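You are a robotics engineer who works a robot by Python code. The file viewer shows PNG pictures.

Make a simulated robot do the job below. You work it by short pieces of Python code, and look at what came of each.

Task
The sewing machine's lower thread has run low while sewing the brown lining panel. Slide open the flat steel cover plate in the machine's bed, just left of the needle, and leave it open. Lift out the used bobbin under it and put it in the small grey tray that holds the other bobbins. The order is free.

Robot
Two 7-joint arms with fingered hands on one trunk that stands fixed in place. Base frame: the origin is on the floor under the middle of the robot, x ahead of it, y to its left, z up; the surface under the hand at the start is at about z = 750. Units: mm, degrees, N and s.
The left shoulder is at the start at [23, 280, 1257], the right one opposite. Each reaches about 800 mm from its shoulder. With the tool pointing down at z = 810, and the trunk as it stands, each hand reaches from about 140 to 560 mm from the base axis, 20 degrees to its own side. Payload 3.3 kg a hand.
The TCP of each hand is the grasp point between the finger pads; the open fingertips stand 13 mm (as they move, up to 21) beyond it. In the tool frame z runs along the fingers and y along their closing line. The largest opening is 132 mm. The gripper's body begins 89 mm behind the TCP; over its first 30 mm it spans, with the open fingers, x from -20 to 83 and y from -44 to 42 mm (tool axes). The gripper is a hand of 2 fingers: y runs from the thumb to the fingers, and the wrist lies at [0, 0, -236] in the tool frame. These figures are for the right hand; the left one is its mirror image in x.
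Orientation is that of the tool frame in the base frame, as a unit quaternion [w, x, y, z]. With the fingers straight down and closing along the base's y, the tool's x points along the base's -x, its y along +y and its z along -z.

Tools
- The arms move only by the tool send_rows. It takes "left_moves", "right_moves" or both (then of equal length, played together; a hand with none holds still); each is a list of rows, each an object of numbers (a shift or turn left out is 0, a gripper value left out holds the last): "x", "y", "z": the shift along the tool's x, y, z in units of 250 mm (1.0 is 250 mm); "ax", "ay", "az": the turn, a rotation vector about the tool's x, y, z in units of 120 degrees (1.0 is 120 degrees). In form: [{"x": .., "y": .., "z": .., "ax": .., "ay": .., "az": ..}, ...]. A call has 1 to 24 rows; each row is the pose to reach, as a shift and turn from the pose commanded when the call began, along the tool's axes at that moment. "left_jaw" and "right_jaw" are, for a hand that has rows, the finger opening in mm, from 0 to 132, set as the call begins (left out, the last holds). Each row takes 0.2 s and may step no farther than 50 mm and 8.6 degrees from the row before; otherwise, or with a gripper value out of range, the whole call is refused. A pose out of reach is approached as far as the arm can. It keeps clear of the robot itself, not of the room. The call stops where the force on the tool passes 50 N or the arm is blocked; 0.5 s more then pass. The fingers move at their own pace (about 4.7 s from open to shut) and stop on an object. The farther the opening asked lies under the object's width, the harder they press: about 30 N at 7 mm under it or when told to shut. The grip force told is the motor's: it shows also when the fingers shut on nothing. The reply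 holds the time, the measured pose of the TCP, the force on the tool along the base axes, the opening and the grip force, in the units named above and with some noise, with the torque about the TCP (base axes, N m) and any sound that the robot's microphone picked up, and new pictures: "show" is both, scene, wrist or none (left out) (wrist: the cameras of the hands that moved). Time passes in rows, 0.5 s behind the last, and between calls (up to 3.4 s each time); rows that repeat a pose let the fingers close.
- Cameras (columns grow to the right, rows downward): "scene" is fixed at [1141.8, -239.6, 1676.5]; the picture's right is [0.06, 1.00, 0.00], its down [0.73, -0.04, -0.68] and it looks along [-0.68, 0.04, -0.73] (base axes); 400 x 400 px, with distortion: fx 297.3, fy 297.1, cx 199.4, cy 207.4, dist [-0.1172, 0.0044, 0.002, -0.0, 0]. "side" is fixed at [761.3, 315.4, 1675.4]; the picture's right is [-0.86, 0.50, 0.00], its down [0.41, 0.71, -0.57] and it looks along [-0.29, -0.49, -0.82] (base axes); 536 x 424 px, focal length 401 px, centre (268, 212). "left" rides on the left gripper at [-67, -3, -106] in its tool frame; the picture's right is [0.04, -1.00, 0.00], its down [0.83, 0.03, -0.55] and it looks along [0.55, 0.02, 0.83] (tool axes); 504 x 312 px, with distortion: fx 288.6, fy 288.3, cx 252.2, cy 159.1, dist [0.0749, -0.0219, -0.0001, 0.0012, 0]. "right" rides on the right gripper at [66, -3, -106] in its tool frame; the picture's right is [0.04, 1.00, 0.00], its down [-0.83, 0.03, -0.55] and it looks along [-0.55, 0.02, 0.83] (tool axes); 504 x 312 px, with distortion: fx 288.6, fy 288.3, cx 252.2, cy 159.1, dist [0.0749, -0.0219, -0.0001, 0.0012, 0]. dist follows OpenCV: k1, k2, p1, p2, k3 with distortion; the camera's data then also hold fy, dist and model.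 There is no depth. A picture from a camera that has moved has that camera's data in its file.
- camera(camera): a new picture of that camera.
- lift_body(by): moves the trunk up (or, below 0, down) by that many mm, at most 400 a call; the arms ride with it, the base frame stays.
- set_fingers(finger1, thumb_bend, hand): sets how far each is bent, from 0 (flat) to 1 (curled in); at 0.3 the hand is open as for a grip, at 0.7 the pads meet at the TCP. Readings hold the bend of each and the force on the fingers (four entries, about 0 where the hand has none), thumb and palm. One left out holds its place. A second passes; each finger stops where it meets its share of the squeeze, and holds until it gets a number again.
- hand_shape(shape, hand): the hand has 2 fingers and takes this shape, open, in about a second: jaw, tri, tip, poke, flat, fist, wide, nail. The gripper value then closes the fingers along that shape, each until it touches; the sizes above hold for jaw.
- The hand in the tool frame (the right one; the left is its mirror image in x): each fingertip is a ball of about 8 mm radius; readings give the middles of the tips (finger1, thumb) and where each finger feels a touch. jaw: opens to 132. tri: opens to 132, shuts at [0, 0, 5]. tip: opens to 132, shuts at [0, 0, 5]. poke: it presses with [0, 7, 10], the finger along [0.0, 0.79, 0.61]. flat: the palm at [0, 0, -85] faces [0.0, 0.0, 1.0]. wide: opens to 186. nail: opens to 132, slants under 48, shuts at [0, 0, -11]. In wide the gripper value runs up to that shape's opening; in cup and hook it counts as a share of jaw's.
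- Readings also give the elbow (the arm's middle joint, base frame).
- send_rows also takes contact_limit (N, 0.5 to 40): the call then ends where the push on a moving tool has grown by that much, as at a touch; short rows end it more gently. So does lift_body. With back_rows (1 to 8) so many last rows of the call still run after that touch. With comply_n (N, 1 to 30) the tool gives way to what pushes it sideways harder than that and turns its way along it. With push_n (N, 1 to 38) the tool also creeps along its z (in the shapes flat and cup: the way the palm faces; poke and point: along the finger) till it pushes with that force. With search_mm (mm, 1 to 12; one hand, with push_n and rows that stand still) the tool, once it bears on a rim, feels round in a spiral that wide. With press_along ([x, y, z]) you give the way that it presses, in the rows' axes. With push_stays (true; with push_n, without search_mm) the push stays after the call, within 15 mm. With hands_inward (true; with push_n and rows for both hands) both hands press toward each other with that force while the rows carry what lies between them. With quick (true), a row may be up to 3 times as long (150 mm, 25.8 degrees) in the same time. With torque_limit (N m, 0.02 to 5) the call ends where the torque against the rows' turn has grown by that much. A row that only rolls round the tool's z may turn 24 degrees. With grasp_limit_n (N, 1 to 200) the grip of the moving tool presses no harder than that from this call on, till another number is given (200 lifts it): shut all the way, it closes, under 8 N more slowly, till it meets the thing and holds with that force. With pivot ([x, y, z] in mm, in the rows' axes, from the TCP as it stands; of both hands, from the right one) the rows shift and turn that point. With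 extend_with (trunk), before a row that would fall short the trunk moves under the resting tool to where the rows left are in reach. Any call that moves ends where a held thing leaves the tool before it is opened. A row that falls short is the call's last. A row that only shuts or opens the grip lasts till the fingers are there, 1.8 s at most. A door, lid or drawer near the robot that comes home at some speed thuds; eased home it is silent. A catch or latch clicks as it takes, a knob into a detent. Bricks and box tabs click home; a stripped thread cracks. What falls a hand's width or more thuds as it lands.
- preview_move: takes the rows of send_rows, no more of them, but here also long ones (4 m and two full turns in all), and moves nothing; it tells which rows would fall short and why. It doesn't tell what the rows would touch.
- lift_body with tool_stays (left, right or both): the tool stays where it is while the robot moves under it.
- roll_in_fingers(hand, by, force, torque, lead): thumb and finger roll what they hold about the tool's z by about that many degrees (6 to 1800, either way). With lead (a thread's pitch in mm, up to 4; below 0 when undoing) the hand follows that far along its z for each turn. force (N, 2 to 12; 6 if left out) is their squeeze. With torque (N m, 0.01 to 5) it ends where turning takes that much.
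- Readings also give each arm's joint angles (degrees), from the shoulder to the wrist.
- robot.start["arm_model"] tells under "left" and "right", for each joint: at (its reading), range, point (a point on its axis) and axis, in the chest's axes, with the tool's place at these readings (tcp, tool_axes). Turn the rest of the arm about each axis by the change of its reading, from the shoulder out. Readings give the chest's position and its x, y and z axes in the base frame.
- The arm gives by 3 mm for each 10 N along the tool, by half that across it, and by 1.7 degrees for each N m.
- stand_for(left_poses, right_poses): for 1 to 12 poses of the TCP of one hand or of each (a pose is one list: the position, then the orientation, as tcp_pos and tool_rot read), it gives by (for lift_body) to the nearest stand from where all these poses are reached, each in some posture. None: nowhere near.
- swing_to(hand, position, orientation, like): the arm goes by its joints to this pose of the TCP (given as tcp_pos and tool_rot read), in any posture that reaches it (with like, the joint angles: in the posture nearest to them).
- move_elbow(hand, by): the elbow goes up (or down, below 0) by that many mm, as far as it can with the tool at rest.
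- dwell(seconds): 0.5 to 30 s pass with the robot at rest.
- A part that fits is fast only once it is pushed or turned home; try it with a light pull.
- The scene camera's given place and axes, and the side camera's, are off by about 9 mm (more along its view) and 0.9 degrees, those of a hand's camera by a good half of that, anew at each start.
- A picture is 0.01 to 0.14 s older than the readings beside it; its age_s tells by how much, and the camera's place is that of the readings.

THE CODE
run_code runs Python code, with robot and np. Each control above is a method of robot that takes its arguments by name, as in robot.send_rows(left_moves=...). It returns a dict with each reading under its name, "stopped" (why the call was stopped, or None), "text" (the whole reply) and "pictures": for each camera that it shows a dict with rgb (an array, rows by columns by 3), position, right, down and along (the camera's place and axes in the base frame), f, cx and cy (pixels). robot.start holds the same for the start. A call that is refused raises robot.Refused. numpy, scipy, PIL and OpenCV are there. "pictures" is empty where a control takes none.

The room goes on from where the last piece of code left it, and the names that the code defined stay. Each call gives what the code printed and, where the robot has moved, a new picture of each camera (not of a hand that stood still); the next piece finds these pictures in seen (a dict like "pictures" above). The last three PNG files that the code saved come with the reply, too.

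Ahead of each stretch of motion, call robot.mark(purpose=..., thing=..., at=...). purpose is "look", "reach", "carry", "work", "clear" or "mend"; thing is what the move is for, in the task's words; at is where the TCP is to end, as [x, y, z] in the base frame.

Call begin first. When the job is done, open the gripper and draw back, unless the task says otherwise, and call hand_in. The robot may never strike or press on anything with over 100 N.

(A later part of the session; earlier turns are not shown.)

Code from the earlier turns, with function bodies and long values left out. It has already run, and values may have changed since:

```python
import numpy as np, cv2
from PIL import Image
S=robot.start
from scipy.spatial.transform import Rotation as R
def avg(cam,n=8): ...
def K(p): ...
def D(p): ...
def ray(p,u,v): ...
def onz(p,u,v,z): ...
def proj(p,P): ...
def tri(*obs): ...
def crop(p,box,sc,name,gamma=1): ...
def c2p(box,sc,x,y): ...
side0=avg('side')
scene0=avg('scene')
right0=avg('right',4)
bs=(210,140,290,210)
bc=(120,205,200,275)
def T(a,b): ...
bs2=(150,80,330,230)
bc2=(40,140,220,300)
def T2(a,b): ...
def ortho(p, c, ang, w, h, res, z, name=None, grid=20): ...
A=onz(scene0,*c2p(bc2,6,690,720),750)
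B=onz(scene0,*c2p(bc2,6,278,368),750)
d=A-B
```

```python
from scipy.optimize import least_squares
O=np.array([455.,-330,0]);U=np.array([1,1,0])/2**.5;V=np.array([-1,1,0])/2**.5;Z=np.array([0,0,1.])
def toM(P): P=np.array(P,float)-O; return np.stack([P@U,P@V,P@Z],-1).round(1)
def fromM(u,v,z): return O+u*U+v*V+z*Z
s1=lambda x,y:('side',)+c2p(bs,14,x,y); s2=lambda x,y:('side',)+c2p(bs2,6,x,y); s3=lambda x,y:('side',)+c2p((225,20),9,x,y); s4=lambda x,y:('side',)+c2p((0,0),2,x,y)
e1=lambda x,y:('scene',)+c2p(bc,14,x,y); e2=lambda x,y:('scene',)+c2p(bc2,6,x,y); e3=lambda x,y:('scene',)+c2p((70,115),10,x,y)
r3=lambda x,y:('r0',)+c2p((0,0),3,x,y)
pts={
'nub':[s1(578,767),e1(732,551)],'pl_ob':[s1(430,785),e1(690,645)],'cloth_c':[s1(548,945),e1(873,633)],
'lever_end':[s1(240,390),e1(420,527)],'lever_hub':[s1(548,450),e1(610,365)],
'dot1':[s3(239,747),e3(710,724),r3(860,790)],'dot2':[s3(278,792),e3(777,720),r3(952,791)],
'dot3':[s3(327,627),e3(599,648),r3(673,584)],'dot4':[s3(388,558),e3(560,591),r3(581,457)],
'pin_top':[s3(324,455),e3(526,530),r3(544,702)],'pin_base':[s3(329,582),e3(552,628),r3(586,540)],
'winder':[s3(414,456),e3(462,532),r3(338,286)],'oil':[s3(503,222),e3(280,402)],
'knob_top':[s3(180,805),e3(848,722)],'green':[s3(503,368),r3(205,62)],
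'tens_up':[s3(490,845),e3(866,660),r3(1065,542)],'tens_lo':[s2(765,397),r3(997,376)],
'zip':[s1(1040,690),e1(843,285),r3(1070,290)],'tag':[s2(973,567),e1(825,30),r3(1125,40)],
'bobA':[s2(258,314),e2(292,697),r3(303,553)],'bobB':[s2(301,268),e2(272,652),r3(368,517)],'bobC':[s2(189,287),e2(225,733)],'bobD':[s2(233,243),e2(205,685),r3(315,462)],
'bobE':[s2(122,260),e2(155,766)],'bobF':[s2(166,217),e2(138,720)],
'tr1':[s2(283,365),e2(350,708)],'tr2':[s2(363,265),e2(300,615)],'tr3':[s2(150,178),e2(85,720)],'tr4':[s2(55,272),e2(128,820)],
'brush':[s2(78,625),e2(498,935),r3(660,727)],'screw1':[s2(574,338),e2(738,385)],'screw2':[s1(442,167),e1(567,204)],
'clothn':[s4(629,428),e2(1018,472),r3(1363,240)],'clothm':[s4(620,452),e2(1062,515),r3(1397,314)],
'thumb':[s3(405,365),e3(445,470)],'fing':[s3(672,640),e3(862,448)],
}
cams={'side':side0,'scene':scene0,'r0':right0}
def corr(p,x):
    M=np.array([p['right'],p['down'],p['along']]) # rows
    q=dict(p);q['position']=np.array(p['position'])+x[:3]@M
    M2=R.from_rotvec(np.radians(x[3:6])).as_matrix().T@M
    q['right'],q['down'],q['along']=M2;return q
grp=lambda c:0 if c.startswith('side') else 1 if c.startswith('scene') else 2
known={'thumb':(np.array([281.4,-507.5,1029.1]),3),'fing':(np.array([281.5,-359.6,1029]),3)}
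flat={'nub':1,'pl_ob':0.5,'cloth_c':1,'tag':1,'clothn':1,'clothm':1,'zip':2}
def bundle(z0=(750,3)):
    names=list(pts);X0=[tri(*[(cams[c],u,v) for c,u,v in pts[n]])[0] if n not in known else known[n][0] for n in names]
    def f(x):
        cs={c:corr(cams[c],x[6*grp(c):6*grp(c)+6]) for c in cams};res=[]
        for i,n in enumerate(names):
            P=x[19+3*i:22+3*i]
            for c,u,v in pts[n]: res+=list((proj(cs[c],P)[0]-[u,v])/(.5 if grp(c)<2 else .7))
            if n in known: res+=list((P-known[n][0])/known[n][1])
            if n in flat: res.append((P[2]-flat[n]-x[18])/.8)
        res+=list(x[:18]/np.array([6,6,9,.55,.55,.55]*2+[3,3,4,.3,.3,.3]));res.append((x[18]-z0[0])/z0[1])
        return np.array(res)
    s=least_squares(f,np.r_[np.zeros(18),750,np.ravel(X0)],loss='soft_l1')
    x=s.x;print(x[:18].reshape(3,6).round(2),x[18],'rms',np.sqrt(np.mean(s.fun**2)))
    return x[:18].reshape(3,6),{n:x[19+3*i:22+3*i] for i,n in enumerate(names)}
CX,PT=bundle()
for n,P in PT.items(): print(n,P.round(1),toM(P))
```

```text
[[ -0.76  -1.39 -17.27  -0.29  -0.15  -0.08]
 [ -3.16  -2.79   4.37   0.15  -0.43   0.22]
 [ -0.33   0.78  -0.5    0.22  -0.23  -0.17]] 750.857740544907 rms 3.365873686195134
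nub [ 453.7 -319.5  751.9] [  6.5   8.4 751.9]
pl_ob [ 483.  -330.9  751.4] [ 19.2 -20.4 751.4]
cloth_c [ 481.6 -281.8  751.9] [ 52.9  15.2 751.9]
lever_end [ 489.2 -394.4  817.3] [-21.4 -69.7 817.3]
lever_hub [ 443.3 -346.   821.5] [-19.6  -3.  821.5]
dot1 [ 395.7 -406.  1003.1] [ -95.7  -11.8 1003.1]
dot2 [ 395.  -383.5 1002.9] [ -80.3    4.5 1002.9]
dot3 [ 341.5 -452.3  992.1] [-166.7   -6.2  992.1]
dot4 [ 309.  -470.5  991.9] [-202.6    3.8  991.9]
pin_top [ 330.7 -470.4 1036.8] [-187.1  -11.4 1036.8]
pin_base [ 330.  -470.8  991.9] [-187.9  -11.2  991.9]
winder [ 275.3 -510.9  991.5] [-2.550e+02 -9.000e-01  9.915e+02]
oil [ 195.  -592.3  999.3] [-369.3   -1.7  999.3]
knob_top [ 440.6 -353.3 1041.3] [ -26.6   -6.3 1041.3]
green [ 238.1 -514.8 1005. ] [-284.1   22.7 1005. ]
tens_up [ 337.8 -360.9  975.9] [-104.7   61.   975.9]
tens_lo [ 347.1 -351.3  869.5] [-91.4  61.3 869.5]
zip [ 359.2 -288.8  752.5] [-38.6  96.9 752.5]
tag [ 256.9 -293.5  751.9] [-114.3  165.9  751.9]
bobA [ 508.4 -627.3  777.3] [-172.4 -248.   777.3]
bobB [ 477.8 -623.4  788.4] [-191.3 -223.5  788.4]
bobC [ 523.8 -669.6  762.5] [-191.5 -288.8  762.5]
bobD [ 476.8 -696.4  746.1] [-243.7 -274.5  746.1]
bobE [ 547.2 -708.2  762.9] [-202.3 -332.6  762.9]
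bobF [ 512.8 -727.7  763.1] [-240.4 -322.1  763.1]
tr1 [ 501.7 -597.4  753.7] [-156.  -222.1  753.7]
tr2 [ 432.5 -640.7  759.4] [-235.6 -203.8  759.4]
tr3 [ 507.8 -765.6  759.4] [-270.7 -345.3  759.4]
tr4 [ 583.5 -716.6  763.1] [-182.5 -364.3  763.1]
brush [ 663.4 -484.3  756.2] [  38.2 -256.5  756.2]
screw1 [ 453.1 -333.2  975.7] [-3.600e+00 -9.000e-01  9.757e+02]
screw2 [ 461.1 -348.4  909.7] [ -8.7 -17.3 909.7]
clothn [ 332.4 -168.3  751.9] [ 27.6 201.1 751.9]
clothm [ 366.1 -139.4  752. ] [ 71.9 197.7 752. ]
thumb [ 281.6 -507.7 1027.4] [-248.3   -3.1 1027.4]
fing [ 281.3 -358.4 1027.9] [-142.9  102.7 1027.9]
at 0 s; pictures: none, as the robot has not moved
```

```python
pts['bobA'][2]=r3(368,517);pts['bobB'][2]=r3(315,462);pts['bobD']=pts['bobD'][:2];pts['bobC'].append(r3(303,553))
CX,PT=bundle()
for n,P in PT.items(): print(n,P.round(1),toM(P))
am=S['arm_model']['right']
AP=np.array(am['point']);AA=np.array(am['axis']);AA/=np.linalg.norm(AA,axis=1)[:,None];Q0=np.array(am['at']);RG=np.array(am['range'])
chest0=np.array(S['chest position']);CA=np.array(S['chest axes'])
def rot(a,t):
    Kx=np.array([[0,-a[2],a[1]],[a[2],0,-a[0]],[-a[1],a[0],0]]);return np.eye(3)+np.sin(t)*Kx+(1-np.cos(t))*Kx@Kx
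def fk(q,dz=0):
    Rm=np.eye(3);t=np.zeros(3);ps=[]
    for i in range(7):
        ps.append(Rm@AP[i]+t)
        Ri=rot(AA[i],np.radians(q[i]-Q0[i]));t=t+Rm@(AP[i]-Ri@AP[i]);Rm=Rm@Ri
    ps.append(Rm@np.array(am['tcp'])+t)
    ps=np.array(ps)@CA+chest0+[0,0,dz]
    return ps,CA.T@Rm@np.array(am['tool_axes']).T
ps,Rt=fk(Q0);print(ps.round(1),Rt.round(3),toM(ps))
def ori(az,tilt):
    # camera side (tool x) and the wrist's lean both toward azimuth az
    a=np.radians(az);t=np.radians(tilt);h=np.array([np.cos(a),np.sin(a),0])
    z=-np.sin(t)*h-np.cos(t)*Z;x=np.cos(t)*h-np.sin(t)*Z
    return np.array([x,np.cross(z,x),z]).T
def quat(M): x,y,z,w=R.from_matrix(M).as_quat();return [w,x,y,z]
def mat(q): return R.from_quat([q[1],q[2],q[3],q[0]]).as_matrix()
for nm,P,M in [('plate',fromM(-10,10,760),ori(45,25)),('plate2',fromM(70,10,760),ori(45,25)),('plateR',fromM(-10,10,760),ori(225,-25))]+[('tray%d'%t,fromM(-200,-260,760),ori(140,t)) for t in (0,10,20,25,30,40)]:
    print(nm,robot.stand_for(right_poses=[[float(v) for v in list(P)+quat(M)]])['text'])
```

```text
[[ -1.51   0.82 -15.37  -0.13  -0.15   0.11]
 [ -1.51  -3.23   3.53   0.11  -0.54   0.42]
 [ -1.25   0.5    1.39   0.11  -0.04  -0.1 ]] 751.7556727789714 rms 0.37998076503998107
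nub [ 453.9 -320.4  752.8] [  6.    7.6 752.8]
pl_ob [ 483.1 -331.9  752.3] [ 18.5 -21.2 752.3]
cloth_c [ 481.9 -282.8  752.8] [ 52.4  14.3 752.8]
lever_end [ 488.8 -395.5  817.7] [-22.4 -70.2 817.7]
lever_hub [ 443.1 -346.8  821.8] [-20.3  -3.5 821.8]
dot1 [ 395.1 -406.5 1003.1] [ -96.5  -11.7 1003.1]
dot2 [ 394.5 -384.2 1002.9] [ -81.1    4.4 1002.9]
dot3 [ 340.9 -452.4  992.5] [-167.2   -5.8  992.5]
dot4 [ 308.7 -470.3  992.6] [-202.7    4.3  992.6]
pin_top [ 329.8 -470.3 1036.9] [-187.7  -10.7 1036.9]
pin_base [ 329.5 -470.6  992.5] [-188.2  -10.7  992.5]
winder [ 275.3 -509.9  992.5] [-2.542e+02 -1.000e-01  9.925e+02]
oil [ 193.8 -592.6  999.7] [-370.4   -1.   999.7]
knob_top [ 440.4 -353.3 1041.6] [ -26.8   -6.1 1041.6]
green [ 238.6 -513.1 1006.9] [-282.5   23.6 1006.9]
tens_up [ 337.8 -361.7  976. ] [-105.3   60.4  976. ]
tens_lo [ 347.3 -351.7  870.2] [-91.5  60.8 870.2]
zip [ 359.8 -289.1  753.5] [-38.4  96.2 753.5]
tag [ 258.  -293.8  752.9] [-113.8  164.9  752.9]
bobA [ 497.7 -634.4  762.2] [-185.1 -245.4  762.2]
bobB [ 463.1 -653.2  763.6] [-222.8 -234.3  763.6]
bobC [ 522.4 -672.6  763.1] [-194.6 -290.   763.1]
bobD [ 486.9 -692.1  763.2] [-233.4 -278.6  763.2]
bobE [ 545.6 -710.6  763.2] [-205.  -333.2  763.2]
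bobF [ 511.2 -730.1  763.3] [-243.2 -322.7  763.3]
tr1 [ 500.6 -599.3  754. ] [-158.2 -222.6  754. ]
tr2 [ 431.2 -642.6  759.6] [-237.9 -204.2  759.6]
tr3 [ 506.  -768.2  759.7] [-273.7 -345.9  759.7]
tr4 [ 582.  -719.2  763.3] [-185.4 -365.   763.3]
brush [ 663.  -484.5  757.3] [  37.8 -256.3  757.3]
screw1 [ 453.  -333.5  976. ] [ -3.9  -1.  976. ]
screw2 [ 460.9 -348.9  910. ] [ -9.2 -17.6 910. ]
clothn [ 333.2 -168.8  752.8] [ 27.9 200.1 752.8]
clothm [ 366.9 -139.9  753. ] [ 72.1 196.7 753. ]
thumb [ 281.  -507.7 1027.9] [-248.7   -2.6 1027.9]
fing [ 281.2 -358.3 1028.1] [-142.9  102.9 1028.1]
[[  24.  -214.1 1257.3]
 [  24.  -280.1 1257.2]
 [  38.7 -350.6 1306.8]
 [ 100.8 -512.  1418.4]
 [ 257.2 -416.6 1338.1]
 [ 277.6 -432.8 1272.3]
 [ 277.7 -432.8 1217.3]
 [ 278.2 -432.9 1035.9]] [[-1.    -0.     0.003]
 [-0.     1.    -0.   ]
 [-0.003 -0.    -1.   ]] [[-222.8  386.7 1257.3]
 [-269.5  340.1 1257.2]
 [-308.9  279.8 1306.8]
 [-379.1  121.8 1418.4]
 [-201.    78.6 1338.1]
 [-198.1   52.8 1272.3]
 [-198.1   52.7 1217.3]
 [-197.8   52.3 1035.9]]
plate by: -400.0
plate2 by: -300.0
plateR by: -400.0
tray0 by: None
tray10 by: None
tray20 by: -300.0
tray25 by: -300.0
tray30 by: -300.0
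tray40 by: -300.0
at 0 s; pictures: scene, side
```

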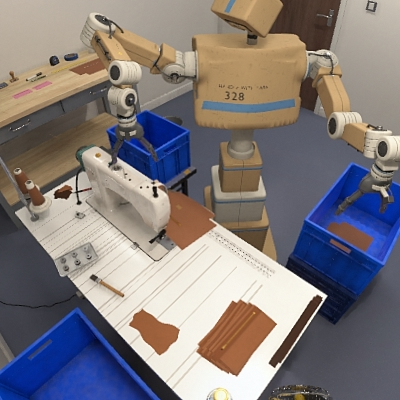

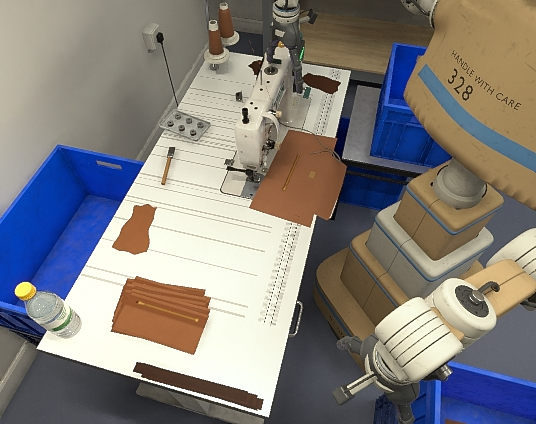

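```python
import time
rng=np.random.default_rng(0)
def ikres(q,P,M,dz):
    ps,Rt=fk(q,dz);return np.r_[(ps[-1]-P),200*R.from_matrix(Rt@M.T).as_rotvec()]
def ik(P,M,dz,q0,mar=1,w=0.0):
    s=least_squares(lambda q:np.r_[ikres(q,P,M,dz),w*(q-q0)],np.clip(q0,RG[:,0]+mar+.01,RG[:,1]-mar-.01),bounds=(RG[:,0]+mar,RG[:,1]-mar),max_nfev=40)
    return s.x,np.linalg.norm(s.fun[:6])
def iks(P,M,dz,n=10):
    out=[]
    for i in range(n):
        q,e=ik(P,M,dz,Q0 if i==0 else rng.uniform(RG[:,0],RG[:,1]));out.append((e,q))
    return sorted(out,key=lambda a:a[0])
t=time.time()
for az,tilt in [(45,20),(45,25),(75,25),(90,25),(110,25),(135,25)]:
    for dz in (0,-100,-200,-300):
        o=iks(fromM(-12,8,760),ori(az,tilt),dz,6);e,q=o[0]
        print(az,tilt,dz,round(e,1),sum(a[0]<1 for a in o),q.round(0),toM(fk(q,dz)[0][3]))
print(time.time()-t)
```

```text
45 20 0 0.6 2 [ 71.  -2. 146.  21.  39.  58. -94.] [ -84.4  147.1 1138.1]
45 20 -100 0.0 2 [ 69.  -8.  -1.   3.  82. -76. -26.] [ -42.1  173.9 1077.2]
45 20 -200 0.0 2 [ 103.    7. -138.   51.  -83.   36.  169.] [ -78.6  122.1 1099.2]
45 20 -300 0.0 1 [114. -14. 127.  56.  82.  56. -80.] [ -42.9  183.5 1056.5]
45 25 0 0.6 2 [ 55.  -0. -18.  12.   0. -85.  53.] [ -84.   167.7 1110.3]
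45 25 -100 0.0 2 [  92.  -12.  146.   50.   36.   58. -102.] [ -34.3  166.6 1140.4]
45 25 -200 6.2 0 [ 102.    2. -146.   47.  -83.   43.  168.] [ -59.3  139.  1090.5]
45 25 -300 0.0 1 [113.  -9. 140.  48.  80.  71. -74.] [ -54.3  163.9 1048.7]
75 25 0 0.0 1 [ 63.  -0. -60.   3. -62. -53.  94.] [ -64.1  170.2 1136.2]
75 25 -100 0.0 3 [  87.    8. -123.   51.  -83.    5.  149.] [ -75.4  123.8 1121.9]
75 25 -200 33.5 0 [ 76. -12. 139.   3. -83. 107. 127.] [-45.2 178.2 961.4]
75 25 -300 38.3 0 [ 97. -18. 146.  26. -83. 104. 119.] [-15.9 194.  962.6]
90 25 0 0.0 3 [ 31.   9. -36.  61.  27. -95.  -0.] [-172.   200.9 1018.9]
90 25 -100 0.0 1 [  87.   14. -118.   65.  -83.   -6.  144.] [ -98.6  104.3 1126.8]
90 25 -200 40.0 0 [  92.  -22.  100.   46.   83.   32. -113.] [ -12.1  200.6 1058.4]
90 25 -300 53.4 0 [-56. 146.  60. 102. -83.  10. 150.] [-213.3   82.1 1083.6]
110 25 0 0.0 3 [  34.  -22.   19.   58.   74.  -38. -100.] [ -77.3  289.3 1042.4]
110 25 -100 0.0 3 [  86.   22. -112.   81.  -83.  -20.  133.] [-131.9   83.9 1123.2]
110 25 -200 41.5 0 [-65. 146.  53. 108. -71.  -5. 138.] [-202.8   69.3 1146.1]
110 25 -300 0.0 1 [ 124.   20. -127.   97.  -83.   12.  137.] [-150.4  113.5 1099.4]
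135 25 0 0.0 1 [ 32.  27. -41.  78. -62. -72.  49.] [-240.6  144.8 1041.1]
135 25 -100 0.0 1 [  38.   29.  -66.   94.   83. -111.  -72.] [-229.7  134.7  952.5]
135 25 -200 17.3 0 [-65. 146.  51. 112. -67. -12. 118.] [-203.1   69.  1145.3]
135 25 -300 7.2 0 [-57. 146.  63. 111. -83.  -1. 117.] [-212.4   82.1 1083.1]
7.635140657424927
at 0 s; pictures: none, as the robot has not moved
```

```python
def sf(*poses,hand='right'):
    r=robot.stand_for(**{hand+'_poses':[[float(v) for v in list(P)+quat(M)] for P,M in poses]});return r['by']
t=time.time()
Mh=ori(180,90)
print(Mh.round(2))
for z in (1400,1250,1100,1000,900,800,700):
    print(z,[(x,sf((np.array([x,-280,z]),Mh))) for x in (750,800,850,900,950,1000,1050,1100,1150)])
print(time.time()-t)
```

```text
[[-0.  0.  1.]
 [ 0.  1. -0.]
 [-1.  0. -0.]]
1400 [(750, 100.0), (800, None), (850, None), (900, None), (950, None), (1000, None), (1050, None), (1100, None), (1150, None)]
1250 [(750, 0.0), (800, None), (850, None), (900, None), (950, None), (1000, None), (1050, None), (1100, None), (1150, None)]
1100 [(750, -200.0), (800, -200.0), (850, None), (900, None), (950, None), (1000, None), (1050, None), (1100, None), (1150, None)]
1000 [(750, -300.0), (800, -300.0), (850, None), (900, None), (950, None), (1000, None), (1050, None), (1100, None), (1150, None)]
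900 [(750, -400.0), (800, -400.0), (850, None), (900, None), (950, None), (1000, None), (1050, None), (1100, None), (1150, None)]
800 [(750, -400.0), (800, -500.0), (850, -500.0), (900, None), (950, None), (1000, None), (1050, None), (1100, None), (1150, None)]
700 [(750, -500.0), (800, -500.0), (850, -500.0), (900, None), (950, None), (1000, None), (1050, None), (1100, None), (1150, None)]
7.130352973937988
at 0 s; pictures: scene, side
```

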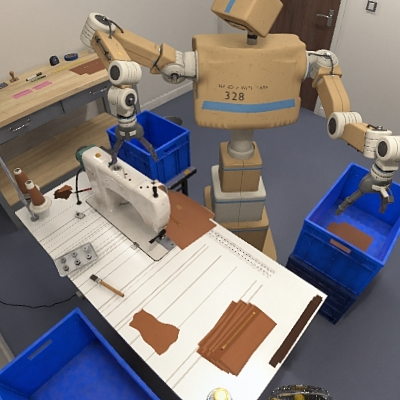

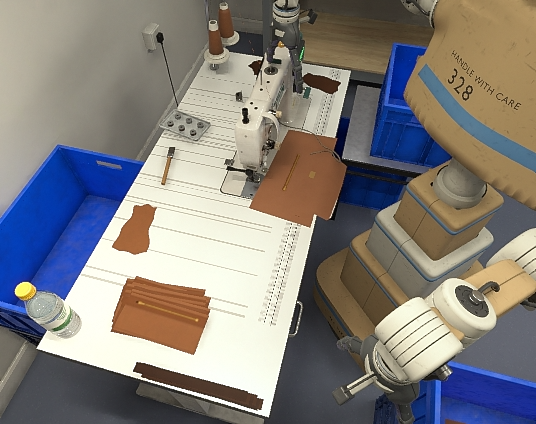

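```python
for z in (1450,1400,1350,1300,1250,1200,1150,1100,1050,1000,950,900,850,800,750,700):
    lo,hi=740,900;b=None
    for i in range(6):
        m=(lo+hi)/2;r=sf((np.array([m,-280,z]),Mh))
        if r is None: hi=m
        else: lo=m;b=r
    print(z,lo,b)
```

```text
1450 790.0 200.0
1400 787.5 100.0
1350 790.0 100.0
1300 790.0 0.0
1250 792.5 0.0
1200 795.0 -100.0
1150 800.0 -200.0
1100 805.0 -200.0
1050 812.5 -300.0
1000 822.5 -400.0
950 832.5 -400.0
900 845.0 -500.0
850 857.5 -500.0
800 865.0 -500.0
750 867.5 -500.0
700 865.0 -500.0
at 0 s; pictures: scene, side
```

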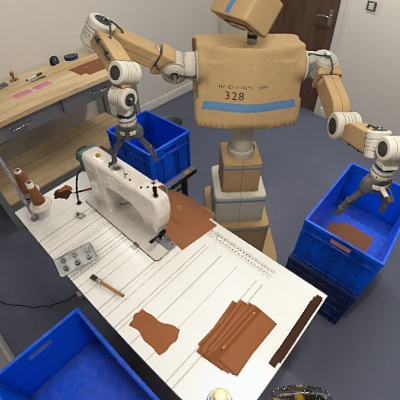

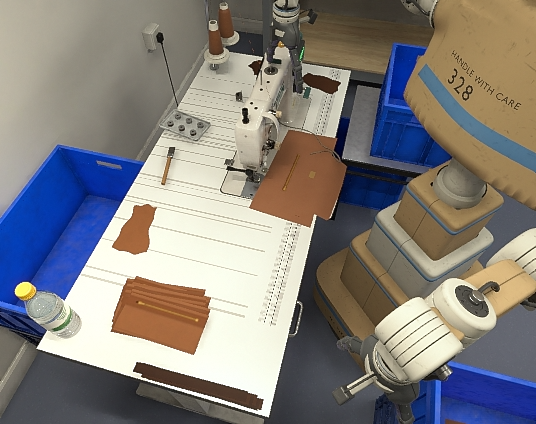

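```python
def C(p,name): return corr(p,CX[grp(name)])
def drawbox(im,p,box,sc,b,col=(255,0,0)):
    import itertools
    cs=np.array([fromM(b[0][i],b[1][j],b[2][k]) for i,j,k in itertools.product((0,1),repeat=3)])
    px=(proj(p,cs)+.5-np.array(box[:2]))*sc
    for i in range(8):
        for d in (1,2,4):
            if not i&d: cv2.line(im,tuple(px[i].astype(int)),tuple(px[i|d].astype(int)),col,1)
def show(p,box,sc,name,boxes=(),marks=(),gamma=1):
    a=(255*(p['rgb']/255.)**gamma).astype(np.uint8)
    im=Image.fromarray(a).crop(box);im=np.array(im.resize((im.width*sc,im.height*sc),Image.BICUBIC))
    for b in boxes: drawbox(im,p,box,sc,b)
    for m in marks:
        px=(proj(p,m)[0]+.5-np.array(box[:2]))*sc;cv2.drawMarker(im,tuple(px.astype(int)),(0,255,0),0,10,1)
    Image.fromarray(im).save(name)
head=[(-115,-4),(-38,28),(850,1003)];guard=[(-62,-42),(28,72),(890,992)];armb=[(-430,-115),(-38,35),(910,995)]
show(C(side0,'side'),(210,30,320,200),6,'a.png',[head,guard,armb])
show(C(scene0,'scene'),(70,135,190,265),8,'b.png',[head,guard,armb])
show(C(scene0,'scene'),(70,0,230,170),6,'c.png',[],list(fk(Q0)[0]))
print(tri((C(side0,'side'),*s3(470,950)[1:]),(C(right0,'r'),*r3(1178,640)[1:])))
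```

```text
(array([ 366.1, -326.9,  976.6]), [0.6, 0.6])
at 0 s; pictures: a.png, b.png, c.png
```

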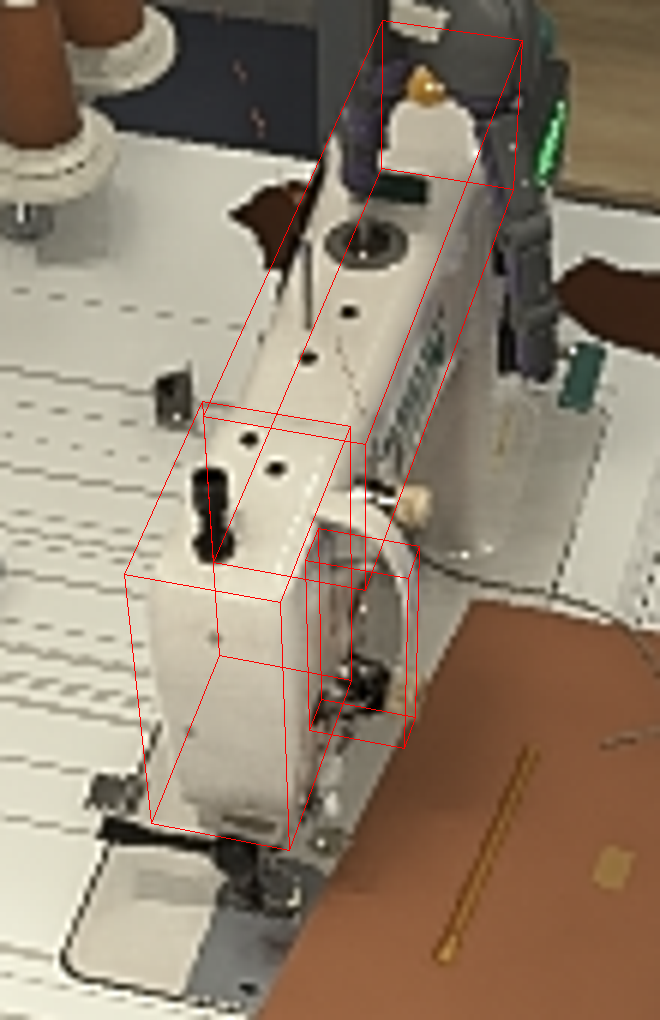

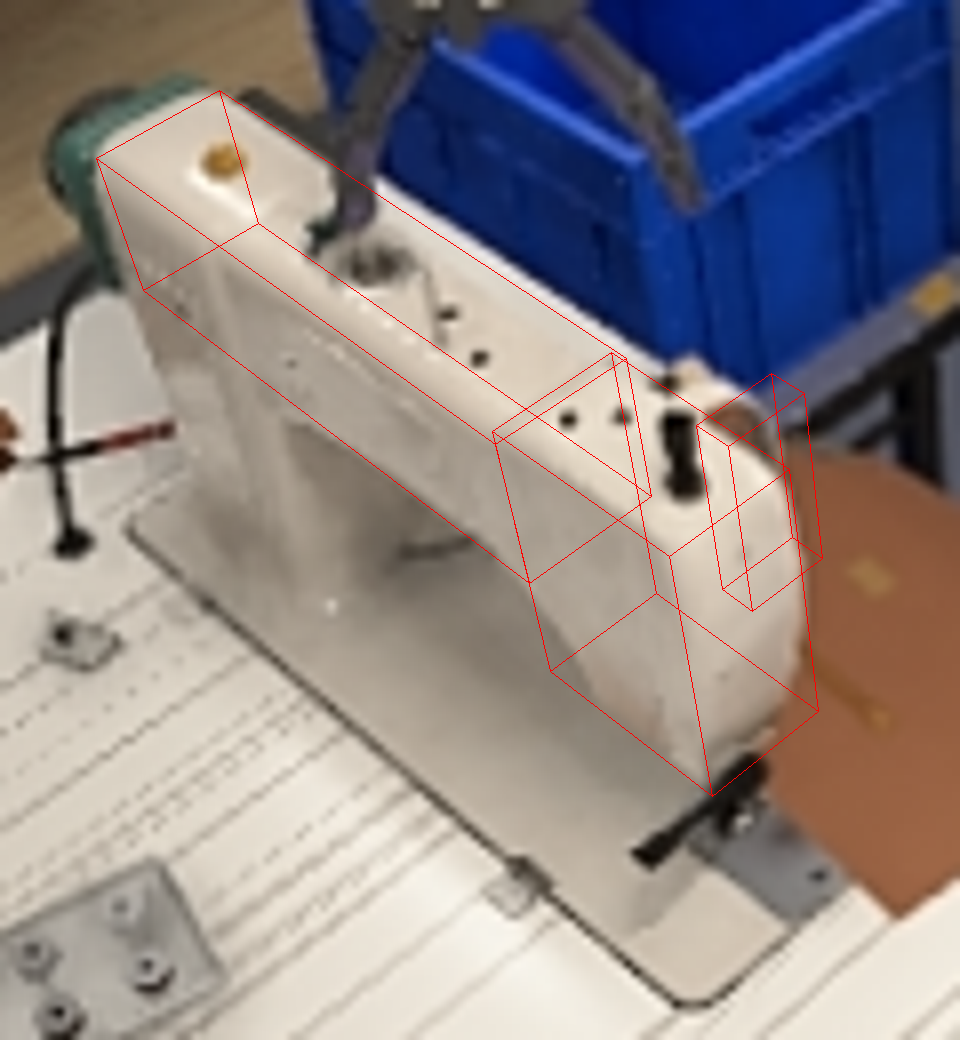

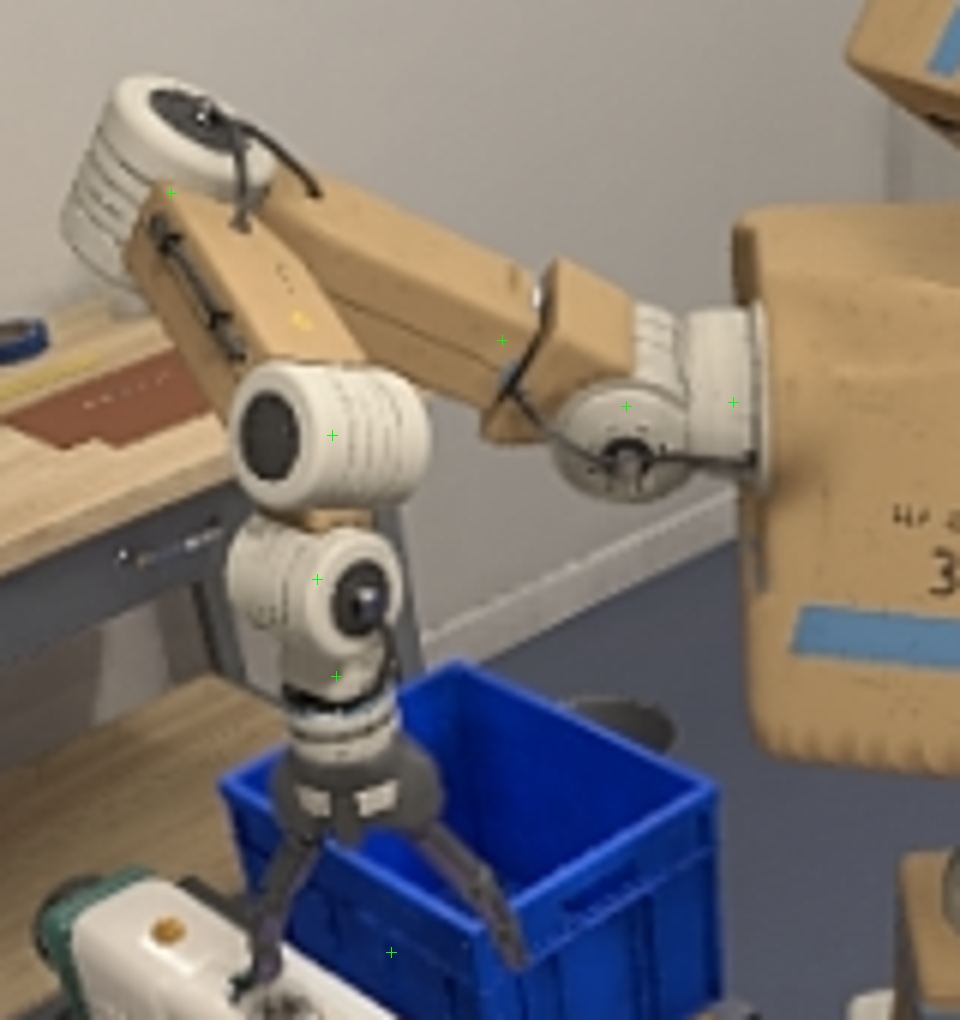

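```python
TA=np.array(am['tool_axes']).T;TCP0=np.array(am['tcp'])
def chest(dz):
    s=0.000265*dz*dz-0.017*dz if dz<0 else 0
    return chest0+[s,0,dz],(rot(np.array([0,1.,0]),s/450)@CA.T)
def fk2(q,ch):
    Rm=ch[1].copy();t=ch[0].copy();ps=[];ax=[]
    for i in range(7):
        ps.append(Rm@AP[i]+t);ax.append(Rm@AA[i])
        Ri=rot(AA[i],np.radians(q[i]-Q0[i]));t=t+Rm@(AP[i]-Ri@AP[i]);Rm=Rm@Ri
    ps.append(Rm@TCP0+t)
    return np.array(ps),Rm@TA,np.array(ax)
def rv(M): return cv2.Rodrigues(M)[0][:,0]
def ik2(P,M,ch,q,fix=None,mar=2,it=40):
    q=np.array(q,float);lo=RG[:,0]+mar;hi=RG[:,1]-mar
    for k in range(it):
        ps,Rt,ax=fk2(q,ch);e=np.r_[P-ps[-1],200*rv(M@Rt.T)];n=np.linalg.norm(e)
        if n<.2: break
        J=np.vstack([np.cross(ax,ps[-1]-ps[:7]).T,200*ax.T])
        if fix is not None: J[:,fix]=0
        for _ in range(2):
            dq=np.degrees(J.T@np.linalg.solve(J@J.T+(25+n*n*.2)*np.eye(6),e))
            b=((q<=lo+1e-6)&(dq<0))|((q>=hi-1e-6)&(dq>0))
            if not b.any(): break
            J[:,b]=0
        q=np.clip(q+dq*min(1,25/max(abs(dq).max(),1e-9)),lo,hi)
    return q,n
guard=[(-68,-45),(28,70),(890,1000)]
OBS={'head':head,'guard':guard,'arm':[(-490,-115),(-40,38),(750,997)],'pin':[(-192,-184),(-15,-7),(990,1038)],'knob':[(-35,-19),(-14,2),(1000,1043)],
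'winder':[(-292,-250),(-15,25),(990,1012)],'tens':[(-118,-80),(28,70),(855,988)],'lever':[(-35,-13),(-72,10),(760,850)],'table':[(-640,580),(-350,200),(700,752)]}
OL=np.array([[b[i][0] for i in range(3)] for b in OBS.values()]);OH=np.array([[b[i][1] for i in range(3)] for b in OBS.values()])
def spheres(q,ch,op=40):
    ps,Rt,ax=fk2(q,ch);L=[]
    for t in np.linspace(.2,1,5): L.append((ps[1]*(1-t)+ps[3]*t,45,'upper'))
    for t in np.linspace(.2,.8,4): L.append((ps[3]*(1-t)+ps[4]*t,40,'fore'))
    for s in (-1,1):
        L+=[(ps[3]+s*22*ax[3],52,'elbow'),(ps[4]+s*20*ax[4],44,'j5'),(ps[5]+s*20*ax[5],40,'j6')]
        for z,r in ((-112,28),): L.append((ps[-1]+Rt@[0,s*20,z],r,'body'))
        for z,y in ((-80,32+op*.03),(-55,34+op*.13),(-30,24+op*.3)): L.append((ps[-1]+Rt@[0,s*y,z],15,'finger'))
    for z in (-190,-150): L.append((ps[-1]+Rt@[0,0,z],32,'wrist'))
    L.append((ps[-1]+Rt@[72,0,-116],22,'cam'))
    return L
def clear(q,ch,op=40,tips=False):
    L=spheres(q,ch,op)
    if tips:
        ps,Rt,_=fk2(q,ch);L+=[(ps[-1]+Rt@[0,s*(op/2+8),5],9,'tip') for s in (-1,1)]
    c=np.array([l[0] for l in L])-O;c=np.stack([c@U,c@V,c[:,2]],1);r=np.array([l[1] for l in L])
    d=np.linalg.norm(np.maximum(0,np.maximum(OL[None]-c[:,None],c[:,None]-OH[None])),axis=2)-r[:,None]
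    i,j=np.unravel_index(d.argmin(),d.shape);return round(d[i,j]),L[i][2],list(OBS)[j]
def allik(P,M,dz,n=40):
    ch=chest(dz);out=[]
    for i in range(n):
        q,e=ik2(P,M,ch,rng.uniform(RG[:,0],RG[:,1]))
        if e<.5: out.append(q)
    return out
def jm(q): return np.minimum(q-RG[:,0],RG[:,1]-q).min()
np.set_printoptions(suppress=True,linewidth=160)
t=time.time()
for dz in (0,-50,-100,-150,-200,-250):
  for tilt in (20,25,30):
    o=allik(fromM(-209,-262,762),ori(140,tilt),dz,30)
    o=sorted(o,key=lambda q:-clear(q,chest(dz))[0])
    print('tray',dz,tilt,len(o),[(q.round(0),clear(q,chest(dz))) for q in o[:2]])
print(time.time()-t)
```

```text
tray 0 20 0 []
tray 0 25 0 []
tray 0 30 0 []
tray -50 20 0 []
tray -50 25 18 [(array([  75.,   41., -144.,   27.,  -20.,   22.,   64.]), (10, 'fore', 'pin')), (array([  74.,   41., -141.,   25.,  -22.,   22.,   61.]), (9, 'fore', 'pin'))]
tray -50 30 20 [(array([ 66.,  50., -98.,  34., -35.,  -2.,  31.]), (18, 'fore', 'winder')), (array([ 65.,  50., -95.,  33., -36.,  -3.,  29.]), (18, 'fore', 'winder'))]
tray -100 20 19 [(array([ 67.,  42., -14.,   5., -38., -45., -45.]), (10, 'fore', 'winder')), (array([ 66.,  42., -14.,   6., -39., -45., -44.]), (9, 'fore', 'winder'))]
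tray -100 25 17 [(array([ 76.,  51., -99.,  34., -48.,   1.,  27.]), (22, 'elbow', 'winder')), (array([  89.,   49., -139.,   43.,  -32.,   14.,   54.]), (22, 'finger', 'table'))]
tray -100 30 18 [(array([  81.,   57., -114.,   50.,  -38.,   -4.,   41.]), (21, 'fore', 'winder')), (array([  87.,   56., -128.,   52.,  -33.,   -0.,   49.]), (16, 'j5', 'arm'))]
tray -150 20 21 [(array([  98.,   48., -144.,   40.,  -40.,   24.,   51.]), (22, 'fore', 'pin')), (array([  97.,   48., -143.,   40.,  -41.,   24.,   50.]), (22, 'fore', 'pin'))]
tray -150 25 19 [(array([ 103.,   53., -145.,   53.,  -37.,   12.,   54.]), (22, 'finger', 'table')), (array([ 103.,   53., -145.,   53.,  -37.,   12.,   54.]), (22, 'finger', 'table'))]
tray -150 30 14 [(array([  87.,   63., -106.,   58.,  -48.,   -9.,   36.]), (13, 'fore', 'winder')), (array([105.,  27., 145.,  65.,  22.,   6., 112.]), (7, 'fore', 'pin'))]
tray -200 20 22 [(array([-64., 134.,  11.,  54., -30.,  29.,  65.]), (23, 'finger', 'table')), (array([-64., 134.,  11.,  54., -29.,  29.,  65.]), (23, 'finger', 'table'))]
tray -200 25 24 [(array([-61., 128.,  20.,  61., -36.,  15.,  59.]), (22, 'finger', 'table')), (array([ 113.,   56., -143.,   58.,  -46.,   10.,   49.]), (22, 'fore', 'winder'))]
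tray -200 30 21 [(array([-64., 119.,  37.,  67., -43.,  -0.,  51.]), (14, 'fore', 'winder')), (array([-64., 119.,  37.,  67., -43.,  -0.,  51.]), (14, 'fore', 'winder'))]
tray -250 20 20 [(array([-53., 134.,   9.,  57., -36.,  30.,  61.]), (19, 'fore', 'winder')), (array([-51., 141., -13.,  62., -11.,  35.,  81.]), (17, 'fore', 'pin'))]
tray -250 25 18 [(array([-47., 134.,   1.,  68., -28.,  21.,  68.]), (17, 'j5', 'arm')), (array([-49., 145., -21.,  71.,  -2.,  25.,  87.]), (12, 'fore', 'pin'))]
tray -250 30 18 [(array([-50., 120.,  29.,  71., -49.,   2.,  51.]), (6, 'fore', 'winder')), (array([129.,  28., 145.,  77.,  14.,  14.,  99.]), (-2, 'j5', 'arm'))]
5.476737976074219
at 0 s; pictures: none, as the robot has not moved
```

```python
def fam(q): return 'A' if q[1]>90 else 'B' if q[2]<-80 else 'C' if q[2]>80 else 'D'
def clear(q,ch,op=40,tips=False,skip=()):
    L=[l for l in spheres(q,ch,op) if l[2] not in skip]
    if tips:
        ps,Rt,_=fk2(q,ch);L+=[(ps[-1]+Rt@[0,s*(op/2+8),5],9,'tip') for s in (-1,1)]
    c=np.array([l[0] for l in L])-O;c=np.stack([c@U,c@V,c[:,2]],1);r=np.array([l[1] for l in L])
    d=np.linalg.norm(np.maximum(0,np.maximum(OL[None]-c[:,None],c[:,None]-OH[None])),axis=2)-r[:,None]
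    i,j=np.unravel_index(d.argmin(),d.shape);return round(d[i,j]),L[i][2],list(OBS)[j]
for az,tilt in [(45,20),(45,25),(70,22),(90,22),(110,25),(135,25)]:
  for dz in (0,-50,-100,-150,-200):
    o=allik(fromM(-12,8,752),ori(az,tilt),dz,60);ch=chest(dz)
    s=''
    for f in 'ABCD':
        oo=[q for q in o if fam(q)==f]
        if oo:
            q=max(oo,key=lambda q:min(jm(q),8)*2+min(clear(q,ch,skip=('finger',))[0],20));s+=f' {f}{q.round(0)} {clear(q,ch,skip=("finger",))}'
    print(az,tilt,dz,s)
```

```text
45 20 0  D[ 50.  -2. -13.  20.  32. -84.  22.] (2, 'body', 'head')
45 20 -50  C[ 80.  -8. 133.  34.  55.  47. -84.] (-10, 'j5', 'head') D[ 57.  -6. -12.  15.  65. -85.  -8.] (2, 'body', 'head')
45 20 -100  B[  84.    2. -133.   28.  -82.   28.  161.] (2, 'body', 'head') C[ 88. -15. 125.  49.  61.  40. -85.] (-1, 'j5', 'head')
45 20 -150  C[ 89. -19. 104.  49.  82.  27. -75.] (2, 'body', 'head')
45 20 -200  C[ 113.  -18.  144.   76.   40.   49. -110.] (-11, 'j5', 'head')
45 25 0 
45 25 -50  C[ 77.  -4. 145.  25.  44.  64. -90.] (-12, 'j5', 'head') D[  50.   -0.  -26.   30.   39. -100.   19.] (11, 'body', 'head')
45 25 -100  C[ 84.  -7. 132.  31.  65.  56. -75.] (-1, 'j5', 'head') D[ 63.  -7. -26.  10.  71. -97. -13.] (11, 'body', 'head')
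45 25 -150  C[ 89. -12. 117.  36.  81.  44. -68.] (11, 'body', 'head')
45 25 -200  C[ 98. -18. 114.  50.  82.  43. -75.] (11, 'body', 'head')
70 22 0  C[ 69. -12. 115.  28.  54.  36. -96.] (-1, 'body', 'head') D[ 44.  -5. -20.  29.  54. -81. -16.] (-1, 'body', 'head')
70 22 -50  B[  81.    4. -134.   40.  -71.   15.  152.] (-1, 'body', 'head') D[  43.    3.  -40.   44.   67. -103.  -22.] (-1, 'body', 'head')
70 22 -100  B[  93.    7. -138.   59.  -70.   19.  162.] (-1, 'body', 'head')
70 22 -150  B[ 102.   10. -138.   69.  -72.   21.  165.] (-1, 'body', 'head')
70 22 -200  B[ 110.   12. -135.   75.  -77.   22.  165.] (-1, 'body', 'head')
90 22 0  B[ 66.  10. -98.  36. -74. -24. 119.] (-3, 'body', 'head') D[ 35.  -2. -26.  46.  63. -82. -40.] (-3, 'body', 'head')
90 22 -50  B[  80.   13. -119.   58.  -74.   -7.  139.] (-3, 'body', 'head') D[  32.   13.  -37.   72.   35. -104.   -8.] (-3, 'body', 'head')
90 22 -100  B[  97.   11. -139.   75.  -65.    7.  154.] (-3, 'body', 'head')
90 22 -150  B[ 101.   17. -127.   80.  -77.    4.  151.] (-3, 'body', 'head')
90 22 -200  B[ 111.   17. -131.   88.  -76.   11.  155.] (-3, 'body', 'head')
110 25 0  B[  66.   18. -101.   57.  -71.  -34.  113.] (3, 'body', 'head') D[ 26.   8. -37.  65.  53. -85. -42.] (3, 'body', 'head')
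110 25 -50  B[  89.   12. -138.   76.  -61.   -9.  139.] (3, 'body', 'head') D[  34.   15.  -54.   72.   73. -102.  -50.] (3, 'body', 'head')
110 25 -100  B[  96.   15. -134.   85.  -67.   -8.  141.] (3, 'body', 'head') D[  35.   23.  -52.   90.   47. -112.  -27.] (3, 'body', 'head')
110 25 -150  B[ 108.   14. -140.   95.  -65.   -1.  147.] (3, 'body', 'head')
110 25 -200  B[ 116.   16. -137.  101.  -69.    2.  147.] (3, 'body', 'head')
135 25 0  B[  69.   28. -109.   77.  -59.  -37.   95.] (-1, 'j6', 'guard') D[  18.  -11.   -3.   75.   65.  -59. -106.] (-1, 'body', 'head')
135 25 -50  B[ 65.  33. -89.  85. -76. -45.  95.] (-1, 'j6', 'guard') D[ 23.  14. -40.  84.  77. -90. -86.] (-1, 'j6', 'guard')
135 25 -100  B[  87.   31. -115.   96.  -73.  -30.  113.] (-6, 'j6', 'guard') D[  17.   18.  -19.  103.   -3. -101.  -25.] (-7, 'j6', 'guard')
135 25 -150  B[  96.   32. -116.  104.  -78.  -24.  119.] (-7, 'j6', 'guard') D[  24.   25.  -31.  110.   23. -111.  -40.] (-9, 'j6', 'guard')
135 25 -200  B[ 119.   24. -138.  113.  -63.  -11.  127.] (-8, 'j6', 'guard')
at 0 s; pictures: none, as the robot has not moved
```

```python
def bestB(P,M,ch,n=None,q0=np.array([100,15,-130,70,-72,10,150.])):
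    best=None
    for j3 in np.arange(-144,-95,3):
        q=q0.copy();q[2]=j3;q,e=ik2(P,M,ch,q,fix=2,mar=1)
        if e<.5 and (best is None or jm(q)>jm(best)): best=q
    return best
for dz in (-110,-140):
  for az,tilt in [(70,25),(80,25),(90,25),(90,28),(100,28),(90,15),(70,15)]:
    s=''
    for P in [fromM(30,15,850),fromM(6,5,762),fromM(70,5,762),fromM(-12,8,750)]:
        q=bestB(P,ori(az,tilt),chest(dz));s+=' | '+('None' if q is None else f'{jm(q):.0f} j4={q[3]:.0f} {clear(q,chest(dz),skip=("finger",))[0]}')
    print(dz,az,tilt,s)
ch=chest(0)
qB=bestB(fromM(35,20,840+130),ori(90,25),ch);print(qB)
for t in np.linspace(0,1,16):
    q=Q0*(1-t)+qB*t;ps,Rt,_=fk2(q,ch);print(round(t,2),toM(ps[-1]),Rt[:,2].round(2),clear(q,ch,132,True))
left0=S['pictures']['left']
print('crate corner',tri((C(scene0,'scene'),303,220),(left0,253,176)),tri((C(scene0,'scene'),383,263),(left0,78,47)))
```

```text
-110 70 25  | 3 j4=50 45 | 6 j4=44 19 | None | 9 j4=55 4
-110 80 25  | 6 j4=63 40 | 9 j4=58 15 | None | 11 j4=64 2
-110 90 25  | 9 j4=72 36 | 12 j4=68 10 | None | 12 j4=73 2
-110 90 28  | 7 j4=69 41 | 9 j4=64 16 | None | 10 j4=70 7
-110 100 28  | 9 j4=79 35 | 12 j4=74 12 | 9 j4=44 57 | 12 j4=79 7
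-110 90 15  | 13 j4=77 18 | 16 j4=73 -8 | 14 j4=45 53 | 17 j4=78 -15
-110 70 15  | 10 j4=67 27 | 12 j4=62 1 | None | 12 j4=67 -14
-140 70 25  | 2 j4=54 45 | 6 j4=55 19 | None | 9 j4=62 4
-140 80 25  | 6 j4=66 40 | 9 j4=65 15 | None | 9 j4=70 2
-140 90 25  | 9 j4=75 36 | 11 j4=73 10 | 6 j4=40 63 | 12 j4=78 2
-140 90 28  | 6 j4=74 41 | 9 j4=71 16 | 3 j4=31 57 | 9 j4=76 7
-140 100 28  | 9 j4=82 35 | 11 j4=80 12 | 9 j4=53 57 | 11 j4=84 7
-140 90 15  | 12 j4=80 18 | 15 j4=78 -8 | 13 j4=52 53 | 15 j4=83 -15
-140 70 15  | 9 j4=70 27 | 11 j4=67 1 | 6 j4=27 61 | 10 j4=72 -14
[ 109.23057191    1.14524909 -138.           69.44355348  -75.46893753   22.67014     150.15493875]
0.0 [-197.8   52.3 1035.9] [ 0. -0. -1.] (10, 'tip', 'winder')
0.07 [-215.    42.9 1021.8] [ 0.03  0.1  -0.99] (-9, 'tip', 'winder')
0.13 [-221.8   44.4  998.5] [ 0.06  0.22 -0.97] (-12, 'finger', 'winder')
0.2 [-215.4   55.1  969.8] [ 0.06  0.33 -0.94] (-2, 'finger', 'arm')
0.27 [-196.2   73.3  940.4] [ 0.05  0.45 -0.89] (-3, 'finger', 'arm')
0.33 [-166.8   97.4  914.2] [ 0.02  0.55 -0.84] (-11, 'finger', 'tens')
0.4 [-132.1  125.5  893.4] [-0.04  0.62 -0.78] (-10, 'wrist', 'arm')
0.47 [-97.2 154.9 878.6] [-0.12  0.66 -0.74] (-14, 'body', 'tens')
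0.53 [-66.6 182.  868.6] [-0.22  0.65 -0.73] (-12, 'wrist', 'tens')
0.6 [-42.9 202.5 861.5] [-0.31  0.6  -0.74] (-15, 'wrist', 'tens')
0.67 [-26.5 211.5 856.4] [-0.38  0.5  -0.78] (-8, 'wrist', 'guard')
0.73 [-15.4 204.7 854.2] [-0.41  0.36 -0.84] (16, 'j6', 'guard')
0.8 [ -6.4 179.7 858.3] [-0.39  0.18 -0.9 ] (46, 'wrist', 'guard')
0.87 [  3.8 137.1 874.5] [-0.3  -0.02 -0.95] (52, 'body', 'guard')
0.93 [ 17.5  81.1 909.7] [-0.17 -0.22 -0.96] (42, 'finger', 'guard')
1.0 [ 35.  20. 970.] [ 0.   -0.42 -0.91] (17, 'tip', 'guard')
crate corner (array([243.1, 291.6, 609. ]), [2.8, 2.8]) (array([523.8, 564.3, 625.6]), [3.3, 3.3])
at 0 s; pictures: none, as the robot has not moved
```

```python
from scipy.spatial.transform import Slerp
ch=chest(0)
P0,M0,_=fk2(Q0,ch);P0=P0[-1]
def follow(q,ch,P1,M1,n=8):
    ps,Ma,_=fk2(q,ch);Pa=ps[-1];w=rv(M1@Ma.T);qs=[]
    for t in np.linspace(0,1,n+1)[1:]:
        q,e=ik2(Pa+(P1-Pa)*t,R.from_rotvec(w*t).as_matrix()@Ma,ch,q)
        if e>.5: return None
        qs.append(q)
    return qs
def swing_eval(qa,qb,ch,op=132,n=15):
    Ps=[];cl=[];tl=[]
    for t in np.linspace(0,1,n):
        q=qa*(1-t)+qb*t;ps,Rt,_=fk2(q,ch);Ps.append(ps[-1]);cl.append(clear(q,ch,op,True));tl.append(np.degrees(np.arccos(-Rt[2,2])))
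    Ps=np.array(Ps);L=np.linalg.norm(np.diff(Ps,axis=0),axis=1).sum();d=Ps[-1]-Ps[0]
    tt=np.clip((Ps-Ps[0])@d/(d@d),0,1);dev=np.linalg.norm(Ps-Ps[0]-tt[:,None]*d,axis=1).max()
    return dict(L=round(L),dev=round(dev),sink=round(min(Ps[0,2],Ps[-1,2])-Ps[:,2].min()),cl=min(cl),tilt=round(max(tl)))
As=[];Bs=[]
while len(As)<50:
    m=(rng.uniform(-170,-20),rng.uniform(70,170),rng.uniform(1050,1130));az=rng.uniform(100,180);tl=rng.uniform(0,25)
    qs=follow(Q0,ch,fromM(*m),ori(az,tl))
    if qs and jm(qs[-1])>3: As.append((np.round(m),round(az),round(tl),qs[-1]))
while len(Bs)<30:
    m=(rng.uniform(30,60),rng.uniform(10,70),rng.uniform(830,1000));az=rng.uniform(90,110)
    q=np.array([100,15,rng.uniform(-140,-90),70,-72,10,150.]);q,e=ik2(fromM(*m),ori(az,25),ch,q,fix=2,mar=4)
    if e<.5: Bs.append((np.round(m),round(az),q))
res=[]
for a in As:
    for b in Bs:
        e=swing_eval(a[3],b[2],ch,60,11)
        if e['cl'][0]>25 and e['sink']<40: res.append((e['L']+np.linalg.norm(fromM(*a[0])-P0)+np.linalg.norm(fromM(*b[0])-fromM(30,15,830)),a,b,e))
res.sort(key=lambda r:r[0]);print(len(res))
for r in res[:12]: print(round(r[0]),r[1][:3],r[1][3].round(0),r[2][:2],r[2][2].round(0),r[3])
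```

```text
code15:15: RuntimeWarning: invalid value encountered in arccos
  q=qa*(1-t)+qb*t;ps,Rt,_=fk2(q,ch);Ps.append(ps[-1]);cl.append(clear(q,ch,op,True));tl.append(np.degrees(np.arccos(-Rt[2,2])))
Traceback (most recent call last):
  File "code15", line 31, in <module>
    e=swing_eval(a[3],b[2],ch,60,11)
  File "code15", line 18, in swing_eval
    return dict(L=round(L),dev=round(dev),sink=round(min(Ps[0,2],Ps[-1,2])-Ps[:,2].min()),cl=min(cl),tilt=round(max(tl)))
                                                                                                          ~~~~~^^^^^^^^^
ValueError: cannot convert float NaN to integer
at 0 s; pictures: none, as the robot has not moved
```

```python
def swing_eval(qa,qb,ch,op=132,n=15):
    Ps=[];cl=[];tl=[]
    for t in np.linspace(0,1,n):
        q=qa*(1-t)+qb*t;ps,Rt,_=fk2(q,ch);Ps.append(ps[-1]);cl.append(clear(q,ch,op,True));tl.append(np.degrees(np.arccos(min(1,-Rt[2,2]))))
    Ps=np.array(Ps);L=np.linalg.norm(np.diff(Ps,axis=0),axis=1).sum();d=Ps[-1]-Ps[0]
    tt=np.clip((Ps-Ps[0])@d/(d@d),0,1);dev=np.linalg.norm(Ps-Ps[0]-tt[:,None]*d,axis=1).max()
    return dict(L=round(L),dev=round(dev),sink=round(min(Ps[0,2],Ps[-1,2])-Ps[:,2].min()),cl=min(cl),tilt=round(max(tl)))
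res=[]
for a in As:
    for b in Bs:
        e=swing_eval(a[3],b[2],ch,60,11)
        if e['cl'][0]>25: res.append((e['L']+np.linalg.norm(fromM(*a[0])-P0)+np.linalg.norm(fromM(*b[0])-fromM(30,15,830))+10*max(0,e['sink']-35),a,b,e))
res.sort(key=lambda r:r[0]);print(len(res))
for r in res[:12]: print(round(r[0]),r[1][:3],r[1][3].round(0),r[2][:2],r[2][2].round(0),r[3])
```

```text
8
1066 (array([-159.,   78., 1107.]), 170, 11) [ -3. 131.  19. 138. -61.  24.  76.] (array([ 33.,  56., 992.]), 107) [ 119.    3. -136.   93.  -69.   16.  153.] {'L': 534, 'dev': 183, 'sink': 63, 'cl': (32, 'finger', 'guard'), 'tilt': 43}
1075 (array([-146.,  132., 1109.]), 135, 0) [-11. 137.  28. 137. -58.  36. 120.] (array([ 33.,  56., 992.]), 107) [ 119.    3. -136.   93.  -69.   16.  153.] {'L': 548, 'dev': 183, 'sink': 59, 'cl': (27, 'tip', 'guard'), 'tilt': 48}
1082 (array([-145.,  105., 1099.]), 177, 8) [ -8. 134.  23. 140. -57.  27.  76.] (array([ 33.,  56., 992.]), 107) [ 119.    3. -136.   93.  -69.   16.  153.] {'L': 537, 'dev': 187, 'sink': 63, 'cl': (35, 'tip', 'guard'), 'tilt': 45}
1086 (array([-131.,  139., 1113.]), 129, 5) [-12. 143.  33. 140. -55.  34. 134.] (array([ 33.,  56., 992.]), 107) [ 119.    3. -136.   93.  -69.   16.  153.] {'L': 565, 'dev': 175, 'sink': 57, 'cl': (27, 'tip', 'guard'), 'tilt': 47}
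1112 (array([-154.,  117., 1088.]), 174, 1) [-12. 135.  24. 137. -57.  31.  77.] (array([ 33.,  56., 992.]), 107) [ 119.    3. -136.   93.  -69.   16.  153.] {'L': 541, 'dev': 189, 'sink': 66, 'cl': (30, 'finger', 'guard'), 'tilt': 46}
1116 (array([-116.,  115., 1107.]), 180, 9) [-11. 138.  29. 138. -54.  27.  79.] (array([ 33.,  56., 992.]), 107) [ 119.    3. -136.   93.  -69.   16.  153.] {'L': 564, 'dev': 181, 'sink': 61, 'cl': (29, 'tip', 'guard'), 'tilt': 46}
1154 (array([-109.,  127., 1116.]), 176, 1) [-16. 142.  32. 132. -55.  37.  81.] (array([ 33.,  56., 992.]), 107) [ 119.    3. -136.   93.  -69.   16.  153.] {'L': 596, 'dev': 176, 'sink': 60, 'cl': (26, 'tip', 'guard'), 'tilt': 48}
1167 (array([ -95.,  118., 1116.]), 171, 8) [-15. 143.  33. 135. -53.  29.  90.] (array([ 33.,  56., 992.]), 107) [ 119.    3. -136.   93.  -69.   16.  153.] {'L': 604, 'dev': 175, 'sink': 60, 'cl': (28, 'tip', 'guard'), 'tilt': 46}
at 0 s; pictures: none, as the robot has not moved
```

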